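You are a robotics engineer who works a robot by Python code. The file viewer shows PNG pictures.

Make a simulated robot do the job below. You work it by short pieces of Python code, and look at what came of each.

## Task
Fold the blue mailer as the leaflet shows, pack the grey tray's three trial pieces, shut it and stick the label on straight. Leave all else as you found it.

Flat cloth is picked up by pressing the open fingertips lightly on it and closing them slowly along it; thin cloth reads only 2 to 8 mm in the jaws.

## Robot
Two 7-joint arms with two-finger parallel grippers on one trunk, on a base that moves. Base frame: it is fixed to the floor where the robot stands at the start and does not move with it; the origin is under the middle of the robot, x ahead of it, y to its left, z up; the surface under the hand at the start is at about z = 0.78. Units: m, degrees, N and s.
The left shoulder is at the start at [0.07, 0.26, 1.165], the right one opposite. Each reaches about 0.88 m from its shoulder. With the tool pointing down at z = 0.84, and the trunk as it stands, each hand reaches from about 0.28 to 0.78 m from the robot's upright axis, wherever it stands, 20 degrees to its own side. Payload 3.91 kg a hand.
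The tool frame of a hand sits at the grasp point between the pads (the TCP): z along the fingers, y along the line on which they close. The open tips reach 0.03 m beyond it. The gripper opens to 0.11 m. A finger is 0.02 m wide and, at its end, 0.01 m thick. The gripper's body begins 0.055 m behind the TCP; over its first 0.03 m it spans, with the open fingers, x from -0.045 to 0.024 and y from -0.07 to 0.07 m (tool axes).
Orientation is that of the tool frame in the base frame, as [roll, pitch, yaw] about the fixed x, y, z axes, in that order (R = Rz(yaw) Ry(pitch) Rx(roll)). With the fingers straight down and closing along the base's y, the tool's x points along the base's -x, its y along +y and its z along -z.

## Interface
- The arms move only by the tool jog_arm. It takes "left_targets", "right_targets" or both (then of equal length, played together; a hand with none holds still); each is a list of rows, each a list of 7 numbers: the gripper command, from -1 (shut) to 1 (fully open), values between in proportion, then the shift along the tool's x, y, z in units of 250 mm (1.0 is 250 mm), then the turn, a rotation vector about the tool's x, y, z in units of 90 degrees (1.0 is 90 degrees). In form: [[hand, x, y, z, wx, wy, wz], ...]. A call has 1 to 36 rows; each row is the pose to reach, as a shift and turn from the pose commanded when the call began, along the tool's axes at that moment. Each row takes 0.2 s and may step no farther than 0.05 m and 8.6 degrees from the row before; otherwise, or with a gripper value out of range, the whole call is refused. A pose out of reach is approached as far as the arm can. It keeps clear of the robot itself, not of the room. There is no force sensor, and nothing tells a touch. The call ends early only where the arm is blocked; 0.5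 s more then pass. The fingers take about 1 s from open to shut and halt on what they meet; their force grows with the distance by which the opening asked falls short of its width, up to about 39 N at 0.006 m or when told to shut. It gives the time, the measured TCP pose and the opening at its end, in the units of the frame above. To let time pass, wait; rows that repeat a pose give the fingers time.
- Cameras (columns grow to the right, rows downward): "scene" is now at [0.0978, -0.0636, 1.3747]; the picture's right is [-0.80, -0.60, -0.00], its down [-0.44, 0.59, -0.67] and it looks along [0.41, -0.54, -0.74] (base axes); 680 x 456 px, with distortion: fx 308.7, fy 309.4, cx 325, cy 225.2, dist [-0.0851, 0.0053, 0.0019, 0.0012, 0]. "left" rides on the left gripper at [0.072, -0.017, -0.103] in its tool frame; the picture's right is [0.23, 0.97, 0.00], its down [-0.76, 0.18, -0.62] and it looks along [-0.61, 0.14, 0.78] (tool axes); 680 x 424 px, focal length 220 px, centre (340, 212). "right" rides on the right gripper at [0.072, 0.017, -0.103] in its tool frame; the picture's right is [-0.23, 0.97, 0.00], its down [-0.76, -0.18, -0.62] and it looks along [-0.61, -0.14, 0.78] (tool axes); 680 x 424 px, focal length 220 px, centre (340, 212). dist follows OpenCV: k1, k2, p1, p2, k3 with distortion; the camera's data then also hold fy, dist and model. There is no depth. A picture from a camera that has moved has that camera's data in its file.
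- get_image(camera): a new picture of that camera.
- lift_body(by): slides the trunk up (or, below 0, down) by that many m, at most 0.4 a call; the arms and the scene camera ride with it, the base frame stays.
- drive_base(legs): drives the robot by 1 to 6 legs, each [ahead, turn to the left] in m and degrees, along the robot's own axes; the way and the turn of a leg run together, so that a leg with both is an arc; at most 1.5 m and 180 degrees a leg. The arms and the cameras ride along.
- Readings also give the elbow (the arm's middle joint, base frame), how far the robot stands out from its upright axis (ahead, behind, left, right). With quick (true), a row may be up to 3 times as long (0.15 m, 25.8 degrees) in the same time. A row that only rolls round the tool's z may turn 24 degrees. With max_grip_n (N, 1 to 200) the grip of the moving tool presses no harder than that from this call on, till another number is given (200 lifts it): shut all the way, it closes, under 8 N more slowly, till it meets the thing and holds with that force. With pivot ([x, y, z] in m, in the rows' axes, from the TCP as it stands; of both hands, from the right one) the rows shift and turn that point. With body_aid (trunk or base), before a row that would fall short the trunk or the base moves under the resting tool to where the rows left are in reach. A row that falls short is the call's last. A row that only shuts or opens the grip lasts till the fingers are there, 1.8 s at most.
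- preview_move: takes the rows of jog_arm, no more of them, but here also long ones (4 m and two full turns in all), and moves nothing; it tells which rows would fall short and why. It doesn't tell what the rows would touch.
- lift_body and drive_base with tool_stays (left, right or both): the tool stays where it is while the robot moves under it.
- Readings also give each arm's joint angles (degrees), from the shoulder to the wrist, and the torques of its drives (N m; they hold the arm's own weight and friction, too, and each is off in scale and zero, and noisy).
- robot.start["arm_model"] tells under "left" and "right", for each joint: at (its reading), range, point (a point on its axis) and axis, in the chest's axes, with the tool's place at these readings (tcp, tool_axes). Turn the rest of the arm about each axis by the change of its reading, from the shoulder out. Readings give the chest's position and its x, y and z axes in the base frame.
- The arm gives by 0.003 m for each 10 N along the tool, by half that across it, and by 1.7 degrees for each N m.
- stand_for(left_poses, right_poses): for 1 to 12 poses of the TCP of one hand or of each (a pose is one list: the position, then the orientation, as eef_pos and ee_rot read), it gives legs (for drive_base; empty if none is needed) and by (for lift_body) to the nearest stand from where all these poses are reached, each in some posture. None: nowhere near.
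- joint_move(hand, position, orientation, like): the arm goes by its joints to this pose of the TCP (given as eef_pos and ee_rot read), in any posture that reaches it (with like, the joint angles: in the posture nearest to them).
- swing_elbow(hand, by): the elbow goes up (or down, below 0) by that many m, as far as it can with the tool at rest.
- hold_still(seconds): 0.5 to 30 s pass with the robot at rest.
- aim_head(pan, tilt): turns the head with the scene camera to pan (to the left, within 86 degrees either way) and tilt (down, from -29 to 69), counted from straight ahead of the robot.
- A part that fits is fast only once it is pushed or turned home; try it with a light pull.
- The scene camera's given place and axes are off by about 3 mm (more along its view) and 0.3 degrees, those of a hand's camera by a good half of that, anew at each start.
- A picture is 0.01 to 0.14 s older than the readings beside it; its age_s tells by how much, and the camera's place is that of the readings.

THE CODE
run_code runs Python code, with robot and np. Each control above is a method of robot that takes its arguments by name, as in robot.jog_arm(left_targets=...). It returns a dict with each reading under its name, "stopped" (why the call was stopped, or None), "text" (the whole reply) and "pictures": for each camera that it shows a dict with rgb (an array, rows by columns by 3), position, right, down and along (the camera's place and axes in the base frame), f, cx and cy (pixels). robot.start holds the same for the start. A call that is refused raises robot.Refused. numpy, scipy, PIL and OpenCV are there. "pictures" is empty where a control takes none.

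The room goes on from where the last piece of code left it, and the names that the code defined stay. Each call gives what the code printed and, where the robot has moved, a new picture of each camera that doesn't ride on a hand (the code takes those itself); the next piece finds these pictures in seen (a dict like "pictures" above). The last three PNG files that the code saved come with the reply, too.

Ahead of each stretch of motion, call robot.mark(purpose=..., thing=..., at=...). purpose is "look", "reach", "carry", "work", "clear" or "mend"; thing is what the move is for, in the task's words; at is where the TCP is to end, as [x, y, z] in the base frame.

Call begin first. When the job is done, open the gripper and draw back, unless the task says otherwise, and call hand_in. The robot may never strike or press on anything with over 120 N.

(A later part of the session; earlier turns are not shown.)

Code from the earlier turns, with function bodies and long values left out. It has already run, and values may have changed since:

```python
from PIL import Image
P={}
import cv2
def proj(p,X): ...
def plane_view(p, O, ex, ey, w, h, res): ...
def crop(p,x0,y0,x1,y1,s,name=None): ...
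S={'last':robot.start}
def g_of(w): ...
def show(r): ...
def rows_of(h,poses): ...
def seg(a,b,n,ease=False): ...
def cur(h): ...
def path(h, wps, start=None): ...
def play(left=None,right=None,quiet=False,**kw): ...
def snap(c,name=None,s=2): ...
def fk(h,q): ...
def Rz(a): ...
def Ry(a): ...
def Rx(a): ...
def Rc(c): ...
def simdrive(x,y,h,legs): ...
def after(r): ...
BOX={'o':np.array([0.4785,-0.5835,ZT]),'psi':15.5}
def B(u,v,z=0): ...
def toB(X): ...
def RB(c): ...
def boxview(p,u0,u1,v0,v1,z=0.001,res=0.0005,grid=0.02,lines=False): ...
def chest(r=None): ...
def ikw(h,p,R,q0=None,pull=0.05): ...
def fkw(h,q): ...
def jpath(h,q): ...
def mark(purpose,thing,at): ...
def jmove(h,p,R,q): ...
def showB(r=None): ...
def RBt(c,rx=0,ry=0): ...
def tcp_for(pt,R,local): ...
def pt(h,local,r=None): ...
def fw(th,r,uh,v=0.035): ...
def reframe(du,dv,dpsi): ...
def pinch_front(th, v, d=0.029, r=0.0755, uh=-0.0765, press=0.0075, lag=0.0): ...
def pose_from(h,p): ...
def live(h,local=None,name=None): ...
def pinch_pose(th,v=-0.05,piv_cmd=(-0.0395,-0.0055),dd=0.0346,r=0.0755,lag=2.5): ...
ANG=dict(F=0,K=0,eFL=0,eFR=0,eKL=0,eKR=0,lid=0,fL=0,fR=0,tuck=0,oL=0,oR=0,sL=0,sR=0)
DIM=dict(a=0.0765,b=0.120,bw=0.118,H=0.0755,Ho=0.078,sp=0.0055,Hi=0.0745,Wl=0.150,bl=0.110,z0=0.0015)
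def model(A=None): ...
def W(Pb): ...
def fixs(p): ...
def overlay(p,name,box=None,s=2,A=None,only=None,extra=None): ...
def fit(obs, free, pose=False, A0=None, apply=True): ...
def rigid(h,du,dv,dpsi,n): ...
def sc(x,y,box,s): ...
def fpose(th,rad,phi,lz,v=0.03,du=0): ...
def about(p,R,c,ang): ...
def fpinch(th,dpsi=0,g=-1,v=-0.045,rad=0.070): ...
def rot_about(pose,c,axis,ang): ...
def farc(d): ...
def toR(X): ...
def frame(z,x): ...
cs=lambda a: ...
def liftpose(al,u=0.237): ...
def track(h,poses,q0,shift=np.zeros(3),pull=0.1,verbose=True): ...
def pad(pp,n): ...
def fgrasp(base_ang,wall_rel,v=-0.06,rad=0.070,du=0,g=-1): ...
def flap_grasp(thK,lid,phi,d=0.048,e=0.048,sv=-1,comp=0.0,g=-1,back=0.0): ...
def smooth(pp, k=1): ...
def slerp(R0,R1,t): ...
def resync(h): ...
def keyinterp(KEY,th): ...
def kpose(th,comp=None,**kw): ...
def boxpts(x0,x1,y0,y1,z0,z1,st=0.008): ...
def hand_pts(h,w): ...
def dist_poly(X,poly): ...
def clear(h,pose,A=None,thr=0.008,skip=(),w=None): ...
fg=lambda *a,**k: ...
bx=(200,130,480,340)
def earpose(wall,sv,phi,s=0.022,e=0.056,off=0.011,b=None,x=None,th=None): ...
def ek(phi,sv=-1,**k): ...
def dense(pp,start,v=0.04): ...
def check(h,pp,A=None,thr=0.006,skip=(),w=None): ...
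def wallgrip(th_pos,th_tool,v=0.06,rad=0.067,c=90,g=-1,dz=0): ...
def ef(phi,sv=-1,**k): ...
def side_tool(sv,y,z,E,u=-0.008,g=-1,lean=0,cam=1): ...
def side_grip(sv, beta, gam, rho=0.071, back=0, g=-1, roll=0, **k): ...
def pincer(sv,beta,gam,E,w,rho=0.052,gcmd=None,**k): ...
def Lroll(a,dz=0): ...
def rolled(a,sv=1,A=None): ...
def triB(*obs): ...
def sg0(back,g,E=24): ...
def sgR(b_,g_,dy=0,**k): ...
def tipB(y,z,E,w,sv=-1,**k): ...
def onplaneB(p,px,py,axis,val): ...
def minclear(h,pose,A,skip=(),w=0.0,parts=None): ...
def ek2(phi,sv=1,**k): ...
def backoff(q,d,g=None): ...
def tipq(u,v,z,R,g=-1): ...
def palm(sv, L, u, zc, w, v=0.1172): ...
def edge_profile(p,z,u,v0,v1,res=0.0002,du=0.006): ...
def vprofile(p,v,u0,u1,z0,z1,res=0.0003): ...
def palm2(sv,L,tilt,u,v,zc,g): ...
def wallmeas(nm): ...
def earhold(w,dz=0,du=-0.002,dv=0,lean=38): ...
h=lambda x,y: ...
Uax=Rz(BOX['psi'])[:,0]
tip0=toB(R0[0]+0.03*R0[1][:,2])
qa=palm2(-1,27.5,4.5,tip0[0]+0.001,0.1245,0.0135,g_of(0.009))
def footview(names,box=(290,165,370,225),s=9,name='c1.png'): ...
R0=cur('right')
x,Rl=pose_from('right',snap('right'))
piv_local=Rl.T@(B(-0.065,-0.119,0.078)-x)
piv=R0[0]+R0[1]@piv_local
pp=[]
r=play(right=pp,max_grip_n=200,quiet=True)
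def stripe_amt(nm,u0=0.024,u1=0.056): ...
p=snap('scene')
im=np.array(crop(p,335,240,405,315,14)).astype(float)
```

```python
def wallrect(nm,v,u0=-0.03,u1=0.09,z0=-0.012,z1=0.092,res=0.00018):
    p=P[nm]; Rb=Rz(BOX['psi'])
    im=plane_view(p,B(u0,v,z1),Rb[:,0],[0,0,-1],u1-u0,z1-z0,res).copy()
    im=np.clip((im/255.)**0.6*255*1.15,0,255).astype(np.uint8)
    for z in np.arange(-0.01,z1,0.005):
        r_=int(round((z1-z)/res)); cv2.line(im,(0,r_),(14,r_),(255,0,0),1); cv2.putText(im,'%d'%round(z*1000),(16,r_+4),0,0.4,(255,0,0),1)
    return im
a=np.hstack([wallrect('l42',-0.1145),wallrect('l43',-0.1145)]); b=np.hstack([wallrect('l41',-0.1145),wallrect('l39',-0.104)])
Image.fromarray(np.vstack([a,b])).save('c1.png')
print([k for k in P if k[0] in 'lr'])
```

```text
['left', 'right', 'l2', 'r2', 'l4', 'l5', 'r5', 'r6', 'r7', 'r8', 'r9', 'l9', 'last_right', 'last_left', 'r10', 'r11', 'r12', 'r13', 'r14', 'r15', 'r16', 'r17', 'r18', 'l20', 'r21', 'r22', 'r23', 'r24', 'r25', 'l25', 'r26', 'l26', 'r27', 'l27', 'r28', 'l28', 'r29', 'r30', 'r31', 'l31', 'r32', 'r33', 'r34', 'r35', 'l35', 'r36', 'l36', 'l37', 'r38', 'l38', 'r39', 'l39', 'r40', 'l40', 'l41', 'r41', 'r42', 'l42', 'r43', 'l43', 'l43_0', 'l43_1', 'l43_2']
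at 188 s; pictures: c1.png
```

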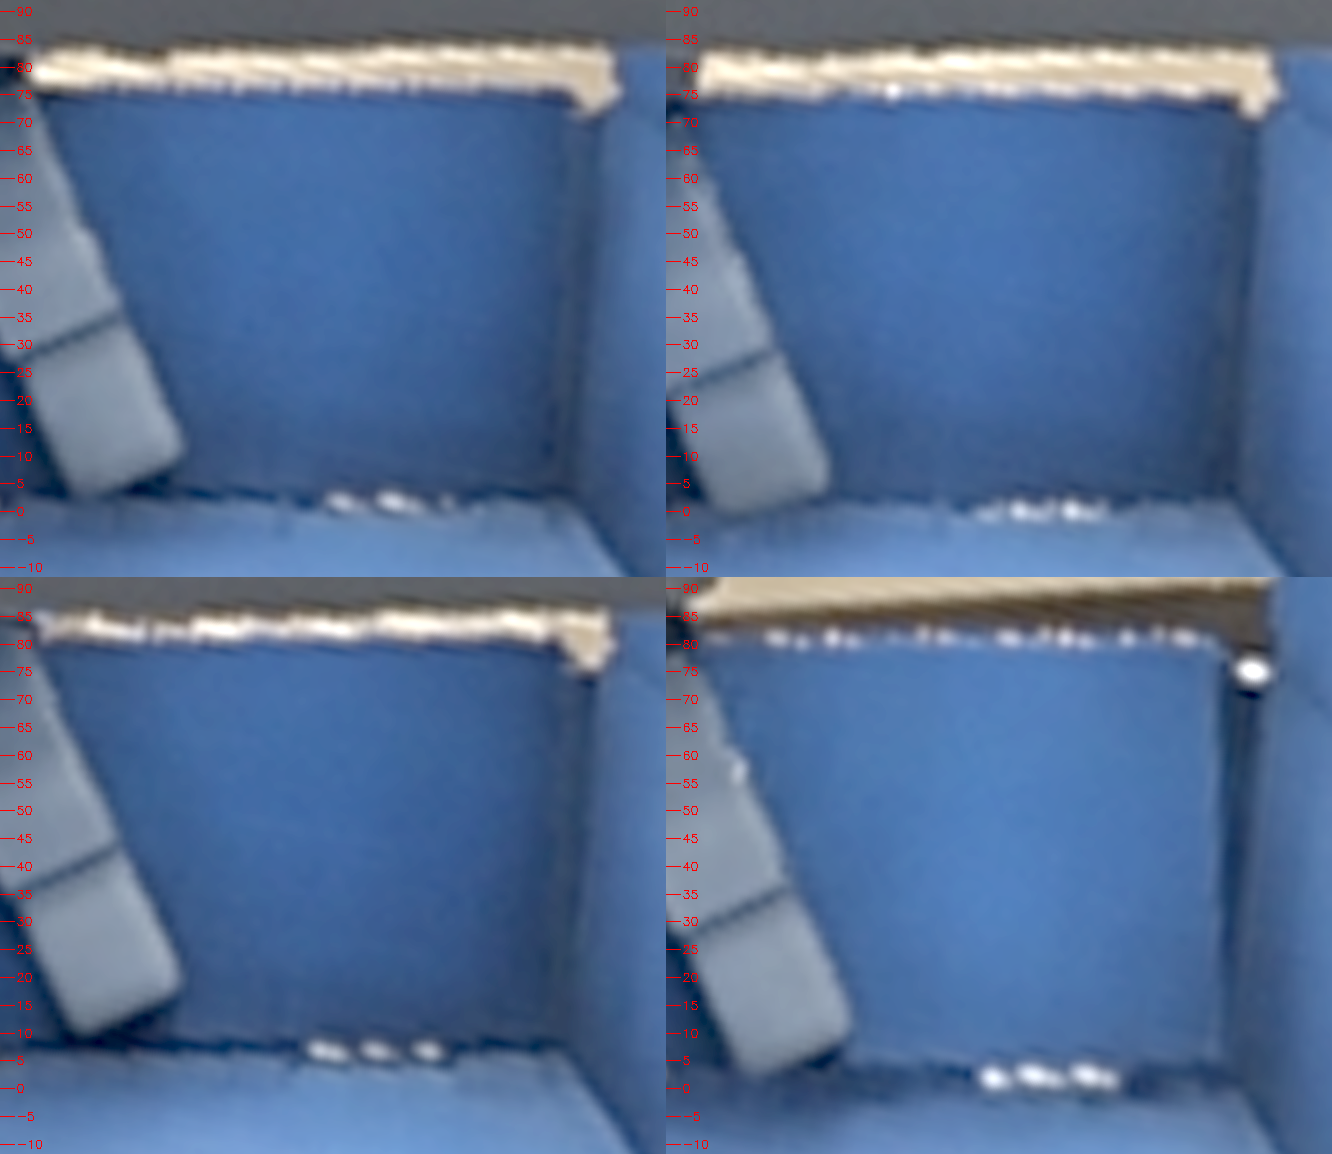

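```python
def handlines(x,R,w,h='right'):
    E={}
    def bxl(nm,x0,x1,y0,y1,z0,z1):
        c=lambda a,b,d: toB(x+R@np.array([a,b,d]))
        E[nm+'0']=np.array([c(x0,y0,z0),c(x1,y0,z0),c(x1,y1,z0),c(x0,y1,z0)]); E[nm+'1']=np.array([c(x0,y0,z1),c(x1,y0,z1),c(x1,y1,z1),c(x0,y1,z1)])
    bxl('body',-0.024,0.024,-0.07,0.07,-0.055,-0.075); bxl('prot',-0.045,-0.024,-0.025,0.025,-0.064,-0.11)
    bxl('fa',-0.01,0.01,w/2,w/2+0.01,0.03,0.005); bxl('fb',-0.01,0.01,-w/2-0.01,-w/2,0.03,0.005)
    return E
x,Rl=pose_from('right',P['r43']); E=handlines(x,Rl,0.0186)
overlay(P['s43'],'ov.png',(335,240,405,315),14,A={'F':87.5,'K':86},only=list(E)+['F','base','oR'],extra=E)
overlay(P['l43'],'ov3.png',(255,175,375,255),10,A={'F':87.5,'K':86},only=list(E)+['F','base'],extra=E)
xl,Rll=pose_from('left',P['l31']); o=dict(BOX); E2=handlines(xl,Rll,0.02)
overlay(P['s31'],'ov2.png',(120,225,230,305),10,only=list(E2),extra=E2)
print({k:np.round(v*1000,1).tolist() for k,v in E.items() if k in('body0','prot0','fa0','fb0')})
```

```text
{'body0': [[-66.0, -46.1, 68.0], [-21.7, -42.0, 86.1], [-16.9, -180.5, 106.0], [-61.2, -184.6, 87.9]], 'prot0': [[-87.3, -91.4, 74.8], [-67.9, -89.6, 82.7], [-66.2, -139.1, 89.8], [-85.6, -140.9, 81.9]], 'fa0': [[-17.6, -133.4, 6.8], [0.8, -131.7, 14.3], [1.1, -141.6, 15.7], [-17.3, -143.3, 8.2]], 'fb0': [[-18.6, -105.1, 2.7], [-0.2, -103.4, 10.2], [0.2, -113.3, 11.7], [-18.3, -115.0, 4.1]]}
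at 188 s; pictures: ov.png, ov3.png, ov2.png
```

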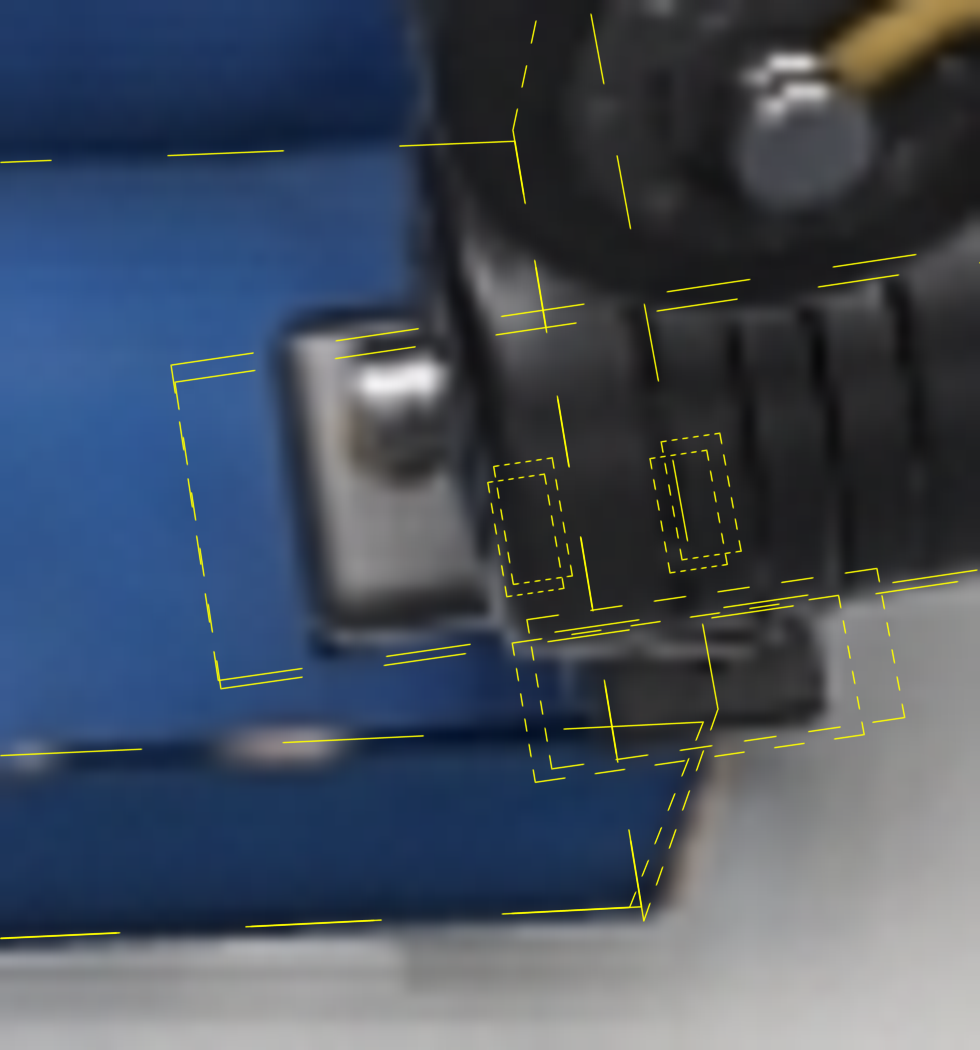

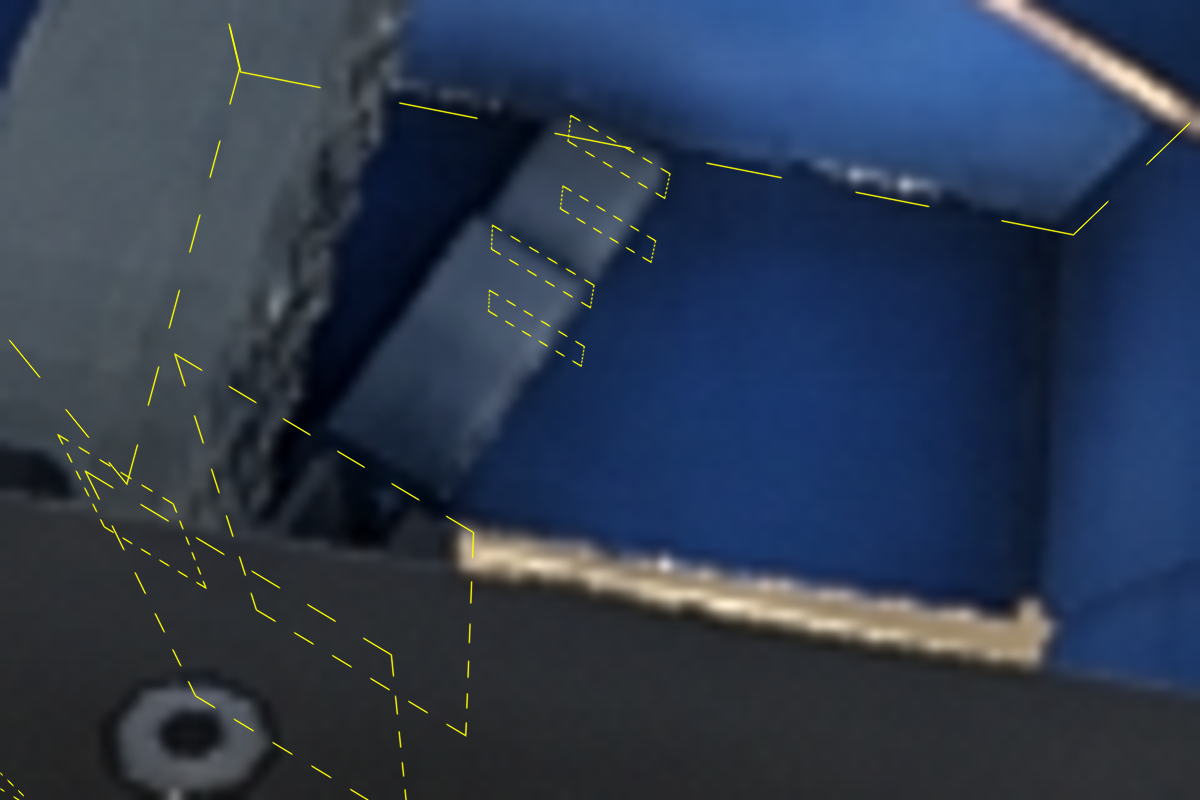

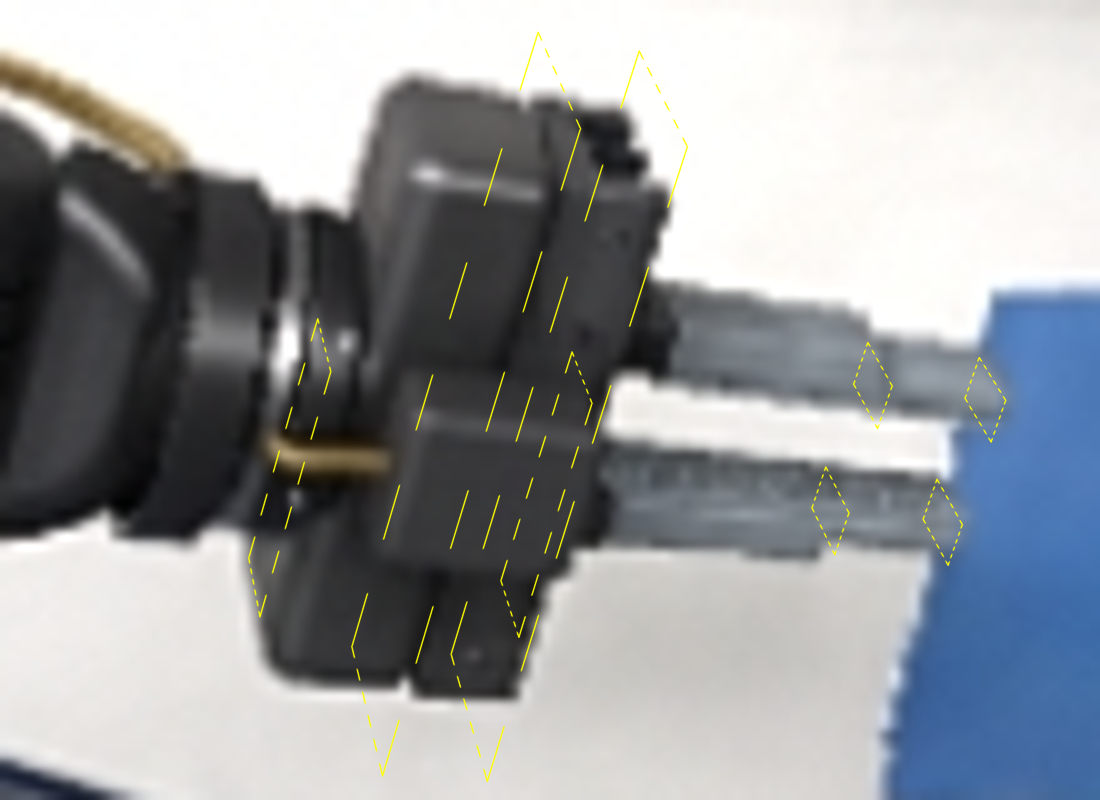

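```python
R0=cur('right'); x,Rl=pose_from('right',snap('right'))
piv=R0[0]+R0[1]@(Rl.T@(B(-0.065,-0.119,0.078)-x))
q=rot_about(R0,piv,Uax,-2.5); q=(q[0]+[0,0,-0.004],q[1],g_of(0.0145))
r=play(right=seg(R0,q,2)+[q],quiet=True); print(r['time_s'],r['right_width'],r['right_joint torques'])
live('right',local=[-0.01,0,0.03],name='r44'); P['l44']=snap('left')
R1=cur('right'); qo=(R1[0],R1[1],g_of(0.027))
qu=rot_about(R1,piv,Uax,3); qu=(qu[0]+[0,0,0.020],qu[1],g_of(0.027))
r=play(right=[qo]+seg(qo,qu,3),quiet=True); print(r['time_s'],r['right_width'],r['right_joint torques'])
live('right',local=[-0.01,0,0.03],name='r45'); P['l45']=snap('left')
a=np.hstack([wallrect('l44',-0.1145),wallrect('l45',-0.1145)]); Image.fromarray(a).save('c1.png')
```

```text
188.3 0.018 [5.61, 1.07, -4.74, -2.04, -0.2, 0.41, 0.08]
  live right tcp [ -21.7 -119.    37.6] err [-4.3  9.  18.8] [4.4 2.6 1.8] ('pt', array([ -19.4, -123.6,    6.4]))
190.1 0.0267 [21.82, -0.6, 4.18, 0.45, -0.31, -0.96, -0.05]
  live right tcp [ -17.3 -122.5   41.7] err [0.1 3.2 3.1] [0.6 1.  0.4] ('pt', array([ -14.3, -127.7,   10.7]))
at 190 s; pictures: scene, r44.png, r45.png, c1.png
```

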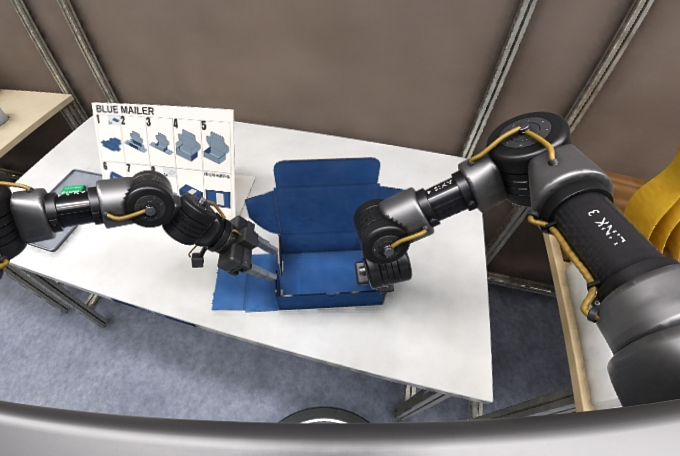

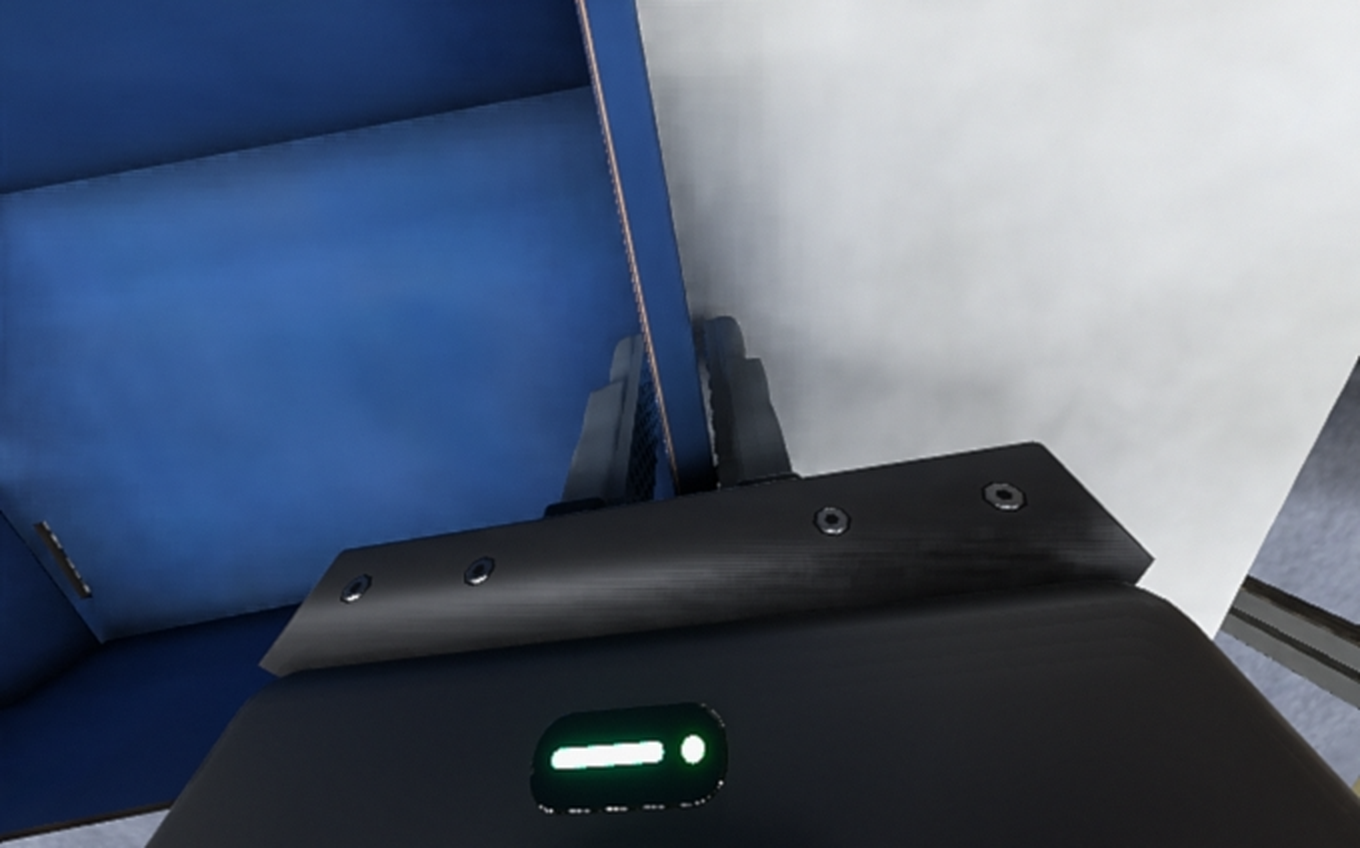

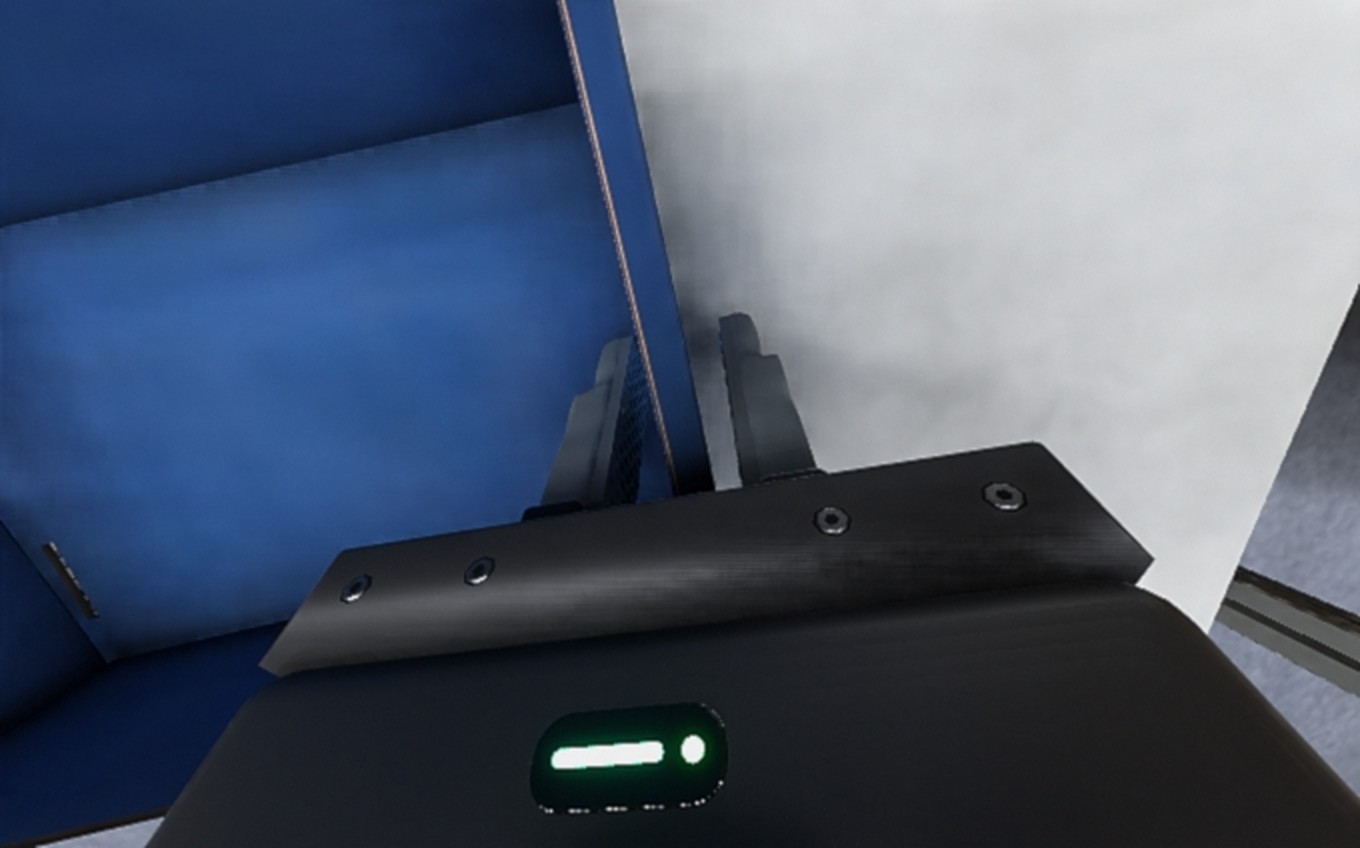

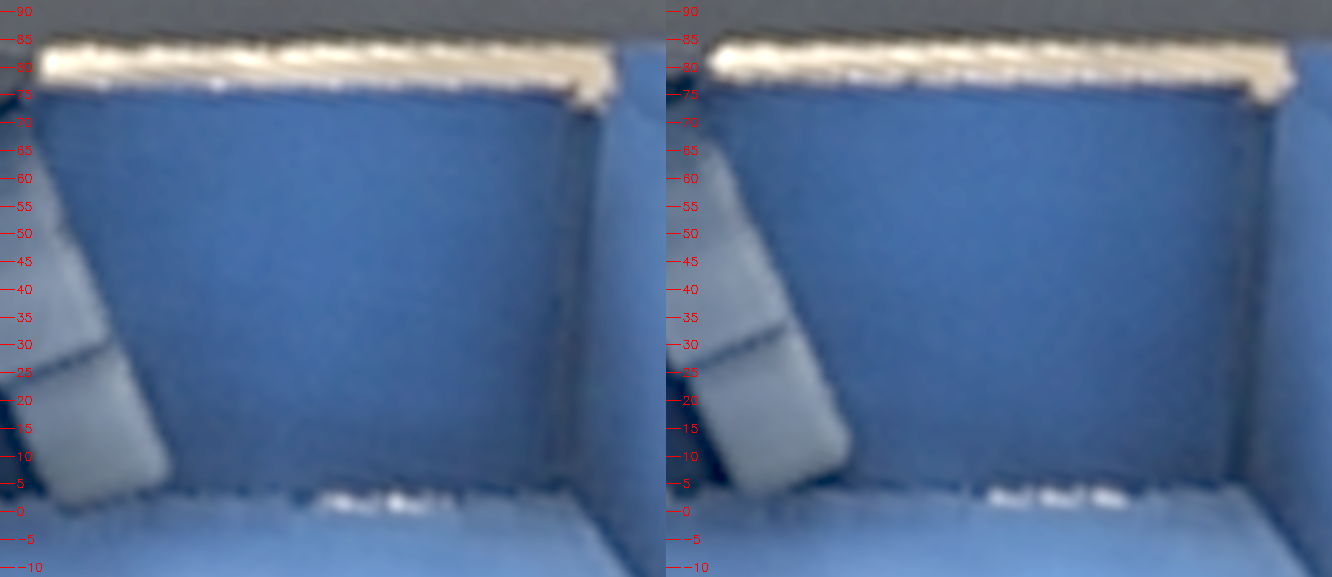

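```python
R0=cur('right')
q=palm2(-1,22,0,-0.005,0.1225,0.018,g_of(0.030))
r=play(right=seg(R0,q,3),quiet=True); print(r['time_s'],r['right_width'],r['right_joint torques'])
live('right',local=[-0.01,0,0.03],name='r46'); P['l46']=snap('left'); wallmeas('r46')
a=np.hstack([wallrect('l45',-0.1145),wallrect('l46',-0.1145)]); Image.fromarray(a).save('c1.png')
p=snap('scene'); P['s46']=p
im=np.array(crop(p,335,240,405,315,14)).astype(float); Image.fromarray(np.clip((im/255)**0.7*255*1.1,0,255).astype(np.uint8)).save('c2.png')
```

```text
191.2 0.031 [24.29, -0.4, 7.52, 1.92, 0.18, -0.77, -0.18]
  live right tcp [ -14.5 -118.3   49.4] err [ 1.   4.2 -0.5] [0.1 0.1 0.2] ('pt', array([ -13.4, -118.3,   17.8]))
r46 tcp v -118.3 stripe v -130.0 foot v -123.8 diff -6.2
at 191 s; pictures: scene, r46.png, c1.png, c2.png
```

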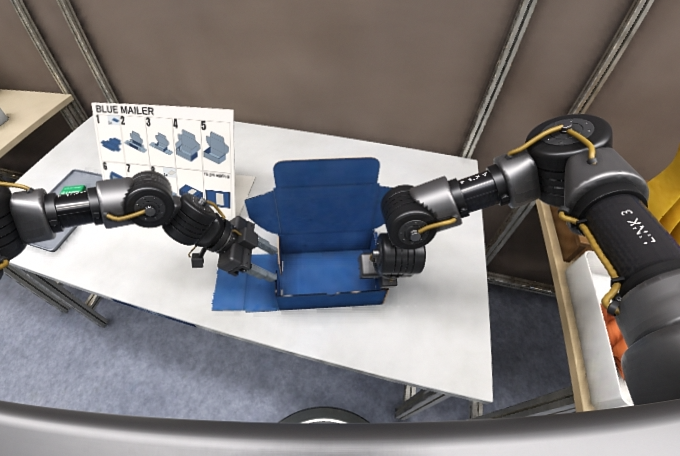

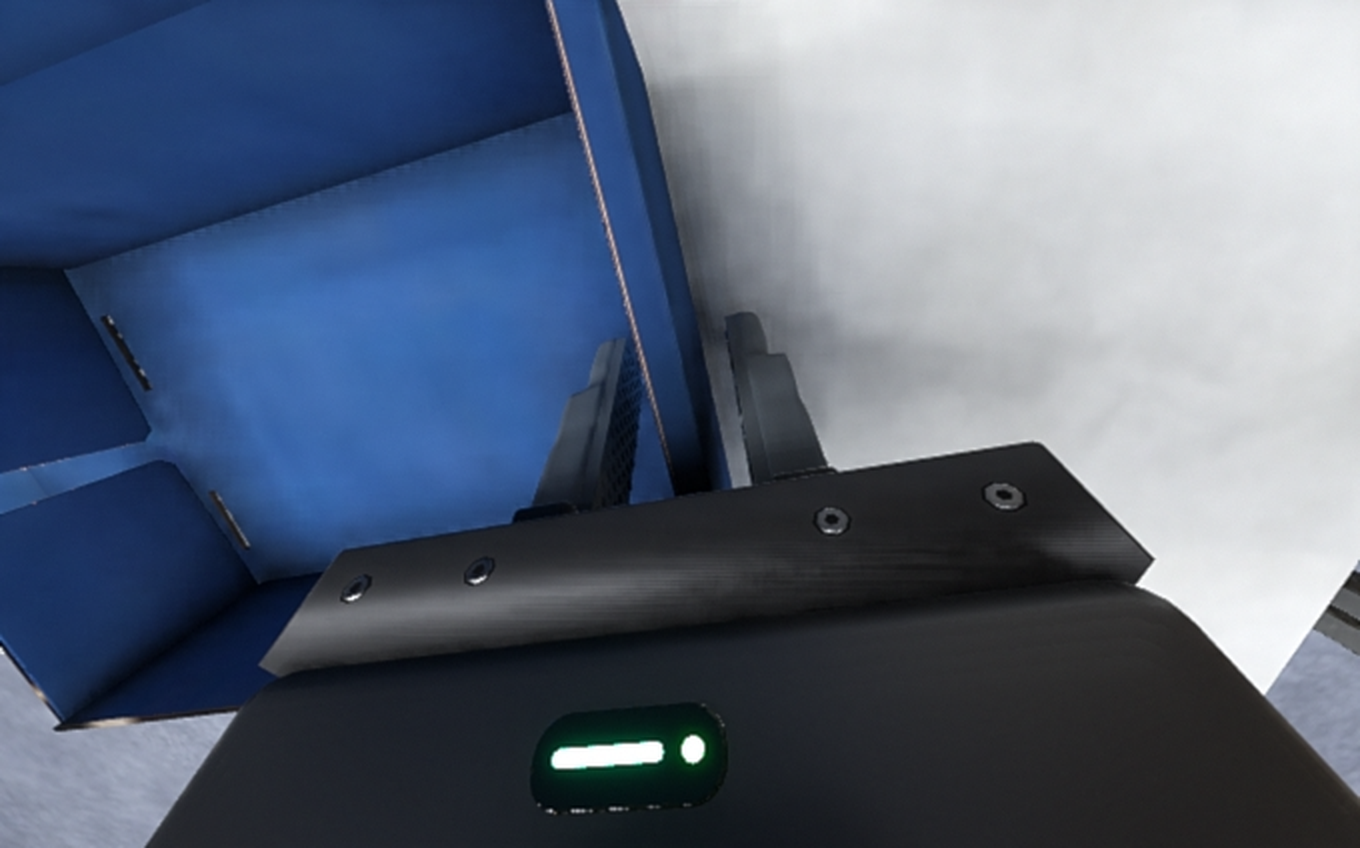

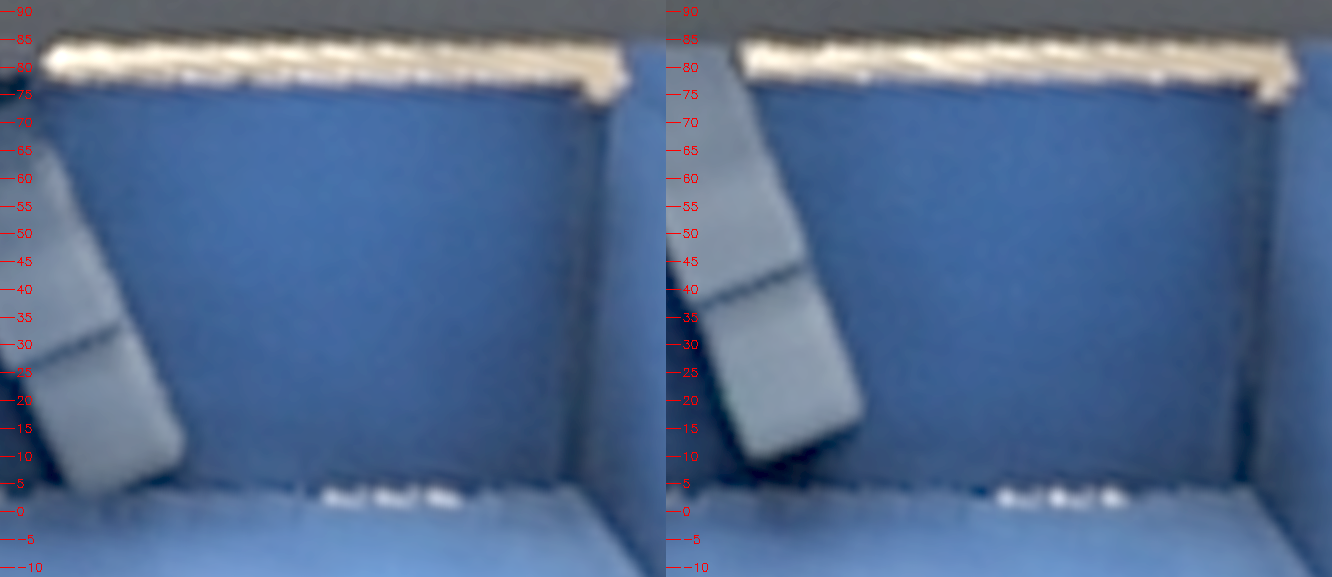

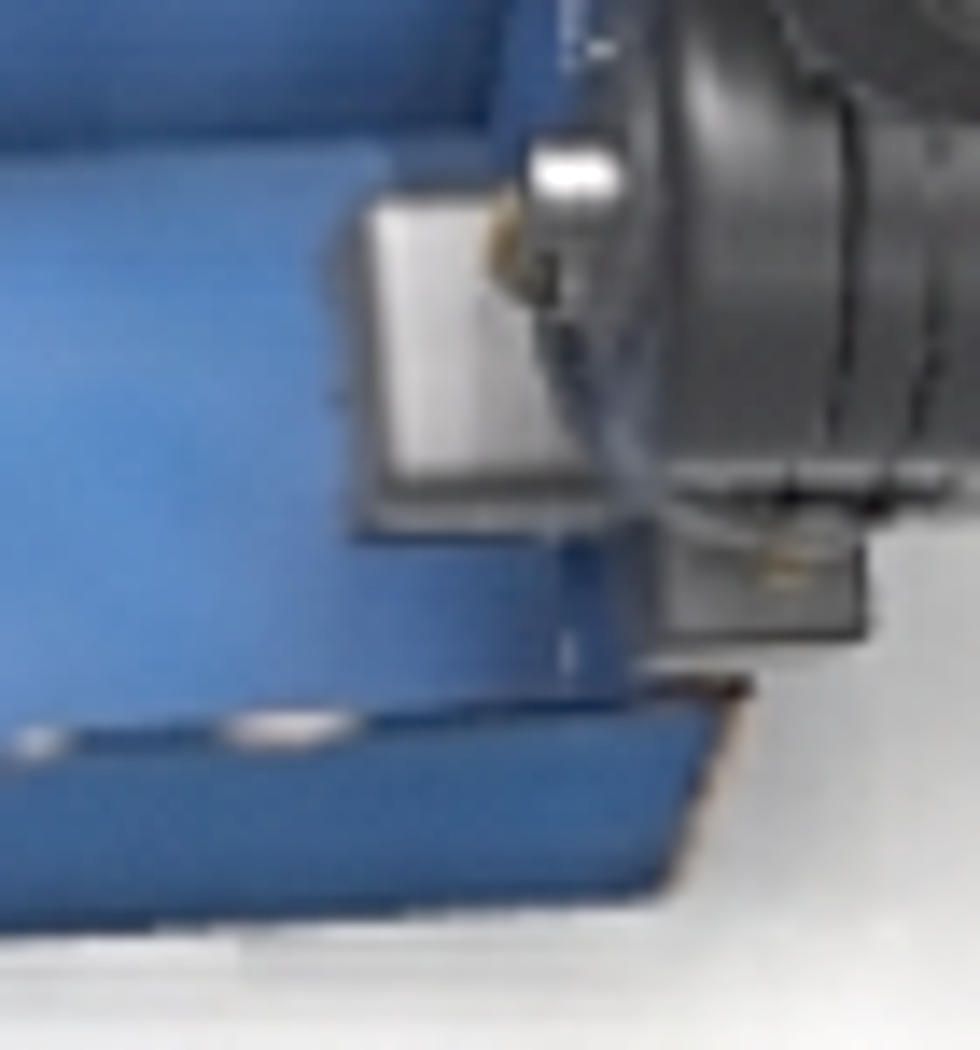

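```python
ANG.update(F=86,K=86,eFL=85,eKL=87,oR=90,sR=180); DIM.update(Ho=0.076,sp=0.00625,Hi=0.0725)
def hand_pts(h,w):
    sg=1 if h=='right' else -1; D={}
    for nm,s in (('f+',1),('f-',-1)):
        A=np.vstack([boxpts(-0.01,0.01,w/2,w/2+0.009,0.005,0.03,0.005),boxpts(-0.01,0.01,w/2,w/2+0.017,-0.055,0.005,0.006)]); D[nm]=A*[1,s,1]
    yb=max(0.058,w/2+0.02)
    D['body']=np.vstack([boxpts(-0.024,0.024,-yb,yb,-0.075,-0.055),boxpts(-0.026,0.026,-0.06,0.06,-0.115,-0.075),boxpts(-0.043,-0.024,-0.015,0.015,-0.10,-0.059)])
    D['cam']=np.vstack([boxpts(0.058,0.098,-0.022,0.022,-0.135,-0.095)+[0,sg*0.019,0],boxpts(0.03,0.07,-0.01,0.01,-0.15,-0.125)+[0,sg*0.01,0]])
    a=np.linspace(0,2*np.pi,24,endpoint=False)
    D['wrist']=np.array([[r_*np.cos(t),r_*np.sin(t),z] for z,r_ in ((-0.125,0.037),(-0.135,0.04),(-0.15,0.048),(-0.17,0.052),(-0.19,0.058),(-0.21,0.058),(-0.23,0.05)) for t in a])
    return D
def stool(sv,y,z,E,u,L,g):
    # (u,y,z): midpoint between the two fingertips' leading corners
    c,s=cs(E); cl,sl=cs(L); R=frame([sl,-sv*c*cl,-s*cl],[cl,sv*c*sl,s*sl])
    return (B(u,sv*y,z)-R@np.array([-0.008*min(L/15,1),0,0.029]),R,g)
def roll2(beta,gam,E,w,rho=0.060,roll=0,u=0.018,L=28,sv=1,gc=None):
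    o=np.array([-0.1215,0])+0.2415*np.array(cs(roll))+0.00125*np.array(cs(90+roll))
    hinge=o+0.076*np.array(cs(beta))+0.00625*np.array(cs((beta+gam)/2))
    c,s=cs(gam); C=hinge+rho*np.array([c,s])+0.002*np.array([s,-c])
    c,s=cs(E); toA=np.array([s,-c])
    Bin=C+0.009*toA*np.clip((100-(gam-E))/20,0,1)
    if w is None: w=(0.1232-Bin[0])/toA[0]
    mid=Bin+w/2*toA
    return stool(sv,mid[0],mid[1],E,u,L,g_of(w) if gc is None else gc),Bin+w*toA,w
KL=[(13,13,5,0.0,14),(17,22,7,0.0,10),(22,33,10,0.01,5),(27,44,13,0.022,0),(35,60,18,0.04,0),(44,78,24,0.058,0),(53,96,30,0.072,0),(62,113,35,0.08,0),(71,128,39,0.084,0),(80,141,43,0.083,0),(87,151,47,None,0),(90,160,52,None,0),(90,170,57,None,0),(90,182,63,None,0),(90,195,70,None,0),(90,210,78,None,0),(90,225,85,None,0),(90,240,90,None,0),(90,255,92,None,0),(90,268,93,None,0)]
for b,g,E,w,ro in KL:
    q,Apt,w=roll2(b,g,E,w,roll=ro)
    A={'oL':b,'sL':g-b}
    d=minclear('left',q,A,w=w,parts=('body','cam','wrist')) if ro==0 else minclear('left',q,A,w=w,skip=('iL','oL'))
    dA=[minclear('left',q,A,w=w,parts=(f,)) for f in ('f+','f-')]
    print(b,g,E,round(w*1000),'A',np.round(Apt*1000),'tcp',np.round(toB(q[0])*1000),round(d[0]*1000),d[1],[(round(a*1000),n) for a,n in dA])
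track('left',[roll2(b,g,E,w,roll=ro)[0] for b,g,E,w,ro in KL[::2]],[49,59,-81,78,-34,55,-65]);
```

```text
13 13 5 0 A [252.  81.] tcp [ 11. 282.  83.] 28 body/table [(46, 'f+/iL'), (29, 'f-/iL')]
17 22 7 0 A [252.  79.] tcp [ 11. 281.  83.] 30 body/table [(28, 'f+/iL'), (15, 'f-/iL')]
22 33 10 10 A [250.  66.] tcp [ 11. 278.  76.] 25 body/table [(5, 'f+/iL'), (1, 'f-/iL')]
27 44 13 22 A [244.  49.] tcp [ 11. 270.  67.] 19 body/table [(1, 'f+/iL'), (28, 'f-/iL')]
35 60 18 40 A [233.  54.] tcp [ 11. 255.  82.] 38 body/table [(1, 'f+/iL'), (37, 'f-/iL')]
44 78 24 58 A [219.  57.] tcp [ 11. 234.  95.] 57 body/table [(1, 'f+/iL'), (40, 'f-/iL')]
53 96 30 72 A [204.  58.] tcp [ 11. 211. 104.] 63 body/iL [(0, 'f+/iL'), (36, 'f-/iL')]
62 113 35 80 A [185.  58.] tcp [ 11. 187. 107.] 66 body/iL [(0, 'f+/iL'), (31, 'f-/oL')]
71 128 39 84 A [164.  59.] tcp [ 11. 161. 110.] 64 body/iL [(0, 'f+/iL'), (22, 'f-/oL')]
80 141 43 83 A [143.  60.] tcp [ 11. 136. 110.] 55 body/iL [(0, 'f+/iL'), (11, 'f-/oL')]
87 151 47 74 A [123.  63.] tcp [ 11. 116. 110.] 45 cam/fL [(0, 'f+/iL'), (0, 'f-/oL')]
90 160 52 79 A [123.  56.] tcp [ 11. 110. 103.] 38 cam/fL [(0, 'f+/iL'), (1, 'f-/eKL')]
90 170 57 79 A [123.  52.] tcp [ 11. 106.  98.] 36 cam/fL [(0, 'f+/iL'), (1, 'f-/eKL')]
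90 182 63 76 A [123.  47.] tcp [ 11. 103.  90.] 34 body/iL [(0, 'f+/iL'), (1, 'f-/eKL')]
90 195 70 71 A [123.  43.] tcp [ 11. 100.  83.] 28 body/iL [(0, 'f+/iL'), (1, 'f-/eKL')]
90 210 78 63 A [123.  39.] tcp [11. 99. 74.] 22 body/iL [(0, 'f+/iL'), (2, 'f-/eKL')]
90 225 85 53 A [123.  34.] tcp [11. 99. 66.] 16 body/iL [(1, 'f+/iL'), (2, 'f-/eKL')]
90 240 90 41 A [123.  28.] tcp [ 11. 103.  57.] 11 body/iL [(1, 'f+/iL'), (1, 'f-/eKL')]
90 255 92 27 A [123.  22.] tcp [ 11. 109.  50.] 4 body/iL [(1, 'f+/iL'), (0, 'f-/eKL')]
90 268 93 14 A [123.  18.] tcp [ 11. 115.  47.] 1 body/iL [(2, 'f+/iL'), (0, 'f-/eKL')]
    [ 17  56 -54  92   0  34 -48] 0.0
    [ 18  57 -56  94  -3  29 -51] 0.0
    [ 22  58 -57 101  -7  17 -54] 0.0
    [ 28  56 -59 111 -17  -5 -54] 0.0
    [ 34  50 -60 116 -26 -23 -51] 0.0
    [ 40  42 -63 117 -36 -36 -46] 0.0
    [ 46  36 -68 116 -47 -45 -38] 0.0
    [ 59  29 -82 113 -62 -51 -20] 0.0
    [  76   15 -107  107  -71  -47    4] 0.0
    [  80    9 -116  104  -72  -44   10] 0.0
at 191 s; pictures: none, as the robot has not moved
```

```python
Uax=Rz(BOX['psi'])[:,0]; Vax=Rz(BOX['psi'])[:,1]
pivR=B(0,-0.1238,0)
def unroll(q,a): return rot_about(q,pivR,Uax,-a)
qs=roll2(13,13,5,0,roll=14)[0]
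preL=(qs[0]+0.045*Vax+[0,0,-0.010],qs[1],-1)
L0=cur('left')
wp=[(L0[0]+[0,0,0.020]+0.004*Vax,L0[1],g_of(0.066),0.012),
    tipq(0.0,0.20,0.105,slerp(L0[1],preL[1],0.35),g_of(0.04)),
    tipq(0.015,0.295,0.10,slerp(L0[1],preL[1],0.78),g_of(0.01)),
    preL]
ppL=path('left',wp); ppL=ppL[:1]+smooth(ppL[1:],1); n=len(ppL)
R0=cur('right'); Rp=(R0[0]-0.001*Vax+[0,0,0.004],R0[1],-1)
rolls=[0]*(n-3)+[2,5,8.5,12,14]
ppR=seg(R0,(Rp[0],Rp[1],g_of(0.012)),4)+[Rp]*(n-7)
for a in rolls[n-3:]:
    q=rot_about(Rp,pivR,Uax,a); ppR.append((q[0]+[0,0,-0.002],q[1],-1))
ppL=pad(ppL,len(ppR))
for i,q in enumerate(ppL):
    d=minclear('left',unroll(q,rolls[i]),{},w=(q[2]+1)*0.055,parts=('f+','f-')); d2=minclear('left',q,{},w=(q[2]+1)*0.055,parts=('body','cam','wrist'))
    print(i,rolls[i],np.round(toB(q[0]+0.03*q[1][:,2])*1000),round(d[0]*1000),d[1],round(d2[0]*1000),d2[1])
print(np.round(toB(rot_about((B(0,0.276,0),np.eye(3),0),pivR,Uax,14)[0])*1000))
print(robot.preview_move(left_targets=rows_of('left',ppL),right_targets=rows_of('right',ppR))['text'])
tr=track('left',ppL[::3],S['last']['left_joint angles']); print(np.round(fkw('left',tr[-1][0])[2],3))
```

```text
0 0 [  0. 123.  78.] 4 f-/eFL 27 body/fL
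1 0 [  0. 125.  88.] 13 f-/eFL 27 body/fL
2 0 [  0. 140.  91.] 22 f-/eFL 37 body/fL
3 0 [  0. 155.  94.] 33 f-/eFL 48 body/fL
4 0 [  0. 170.  98.] 47 f-/eFL 63 body/fL
5 0 [  0. 185. 101.] 60 f+/fL 79 body/fL
6 0 [  1. 200. 104.] 68 f+/fL 97 body/fL
7 0 [  3. 216. 104.] 76 f+/fL 102 cam/table
8 0 [  6. 232. 103.] 80 f-/iL 95 cam/table
9 0 [  8. 247. 102.] 80 f-/iL 88 body/table
10 0 [ 11. 263. 101.] 80 f-/iL 80 body/table
11 0 [ 13. 279. 101.] 82 f-/iL 72 body/table
12 0 [ 16. 291.  98.] 82 f-/table 63 body/table
13 2 [ 19. 297.  90.] 59 f-/table 50 body/table
14 5 [ 22. 298.  81.] 26 f-/table 35 body/table
15 8.5 [ 26. 300.  71.] -14 f-/table 18 body/table
16 12 [ 26. 300.  71.] -45 f-/table 18 body/table
17 14 [ 26. 300.  71.] -63 f-/table 18 body/table
[ -0. 264.  97.]
every row is in reach
    [ 69  42 -92 105 -45   0  58] 0.0
    [ 64  50 -86 112 -42  -5  45] 0.0
    [ 54  61 -81 117 -28  -7  21] 0.0
    [ 42  68 -77 113 -10   4  -5] 0.0
    [ 32  69 -74 103   5  22 -24] 0.0
    [ 26  60 -72  86  16  41 -39] 0.0
[[-0.02  -0.526  1.253]
 [-0.036 -0.455  1.253]
 [-0.036 -0.353  1.203]
 [-0.011 -0.126  1.066]
 [ 0.154 -0.154  0.903]
 [ 0.223 -0.166  0.868]
 [ 0.261 -0.205  0.864]]
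at 191 s; pictures: scene
```

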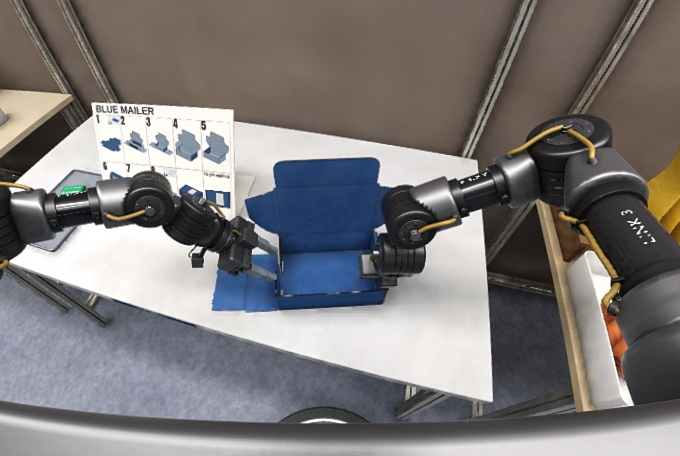

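```python
mark('reach','left side wall of the blue mailer',preL[0])
r=play(left=ppL,right=ppR,max_grip_n=20)
showB()
live('right',name='r47'); live('left',name='l47')
p=snap('scene'); P['s47']=p
def rolledR(a,A=None):
    Q=Rx(a); c=np.array([0,-0.1238,0]); return {k+'_':(v-c)@Q.T+c for k,v in model(A).items()}
E=rolledR(13)
overlay(P['l47'],'ov3.png',only=list(E),extra=E); overlay(p,'ov.png',bx,4.5,only=list(E),extra=E)
```

```text
t 195.3 stopped None
  left [0.3523, -0.3024, 0.8516] [94.1, -2.6, 44.2] w 0.0001 err mm [-2.7 -0.7 -1.7] deg [-0.  -0.4  0.1]
     q [38.7, 60.2, -97.5, 84.0, 35.2, 38.6, -29.5] tq [15.7, 16.96, 6.75, 2.17, 1.21, 0.63, 0.07] elb [0.0177, -0.1207, 1.0839]
  right [0.4574, -0.7501, 0.8309] [-164.6, -19.7, 11.0] w 0.0094 err mm [-0.5  3.9  0.6] deg [0.4 0.3 0.2]
     q [80.5, 30.1, -117.7, 112.3, -40.3, -34.7, -21.2] tq [19.96, -0.08, 4.3, 1.83, 0.1, -0.47, 0.06] elb [0.45, -1.0449, 1.1857]
  base [-0.0446, -0.7253, 13.4] chest [-0.0438, -0.7239, 1.2535] out [0.538, 0.284, 0.642, 0.501]
  B left tcp [  8.7 326.7  71.6] tip [ 22.8 300.3  69.5] errB [-2.8  0.  -1.7] w 0.0001
  B right tcp [ -14.9 -132.6   50.9] tip [  -4.5 -125.5   23.7] errB [0.6 3.9 0.6] w 0.0094
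  live right tcp [ -14.9 -134.6   53.3] err [0.7 1.9 3. ] [ 0.3 -0.   0.3] 
  live left tcp [  9.2 326.8  71.3] err [-2.3  0.2 -2. ] [-0.2 -0.5  0.1]
at 195 s; pictures: scene, l47.png, ov3.png, ov.png
```

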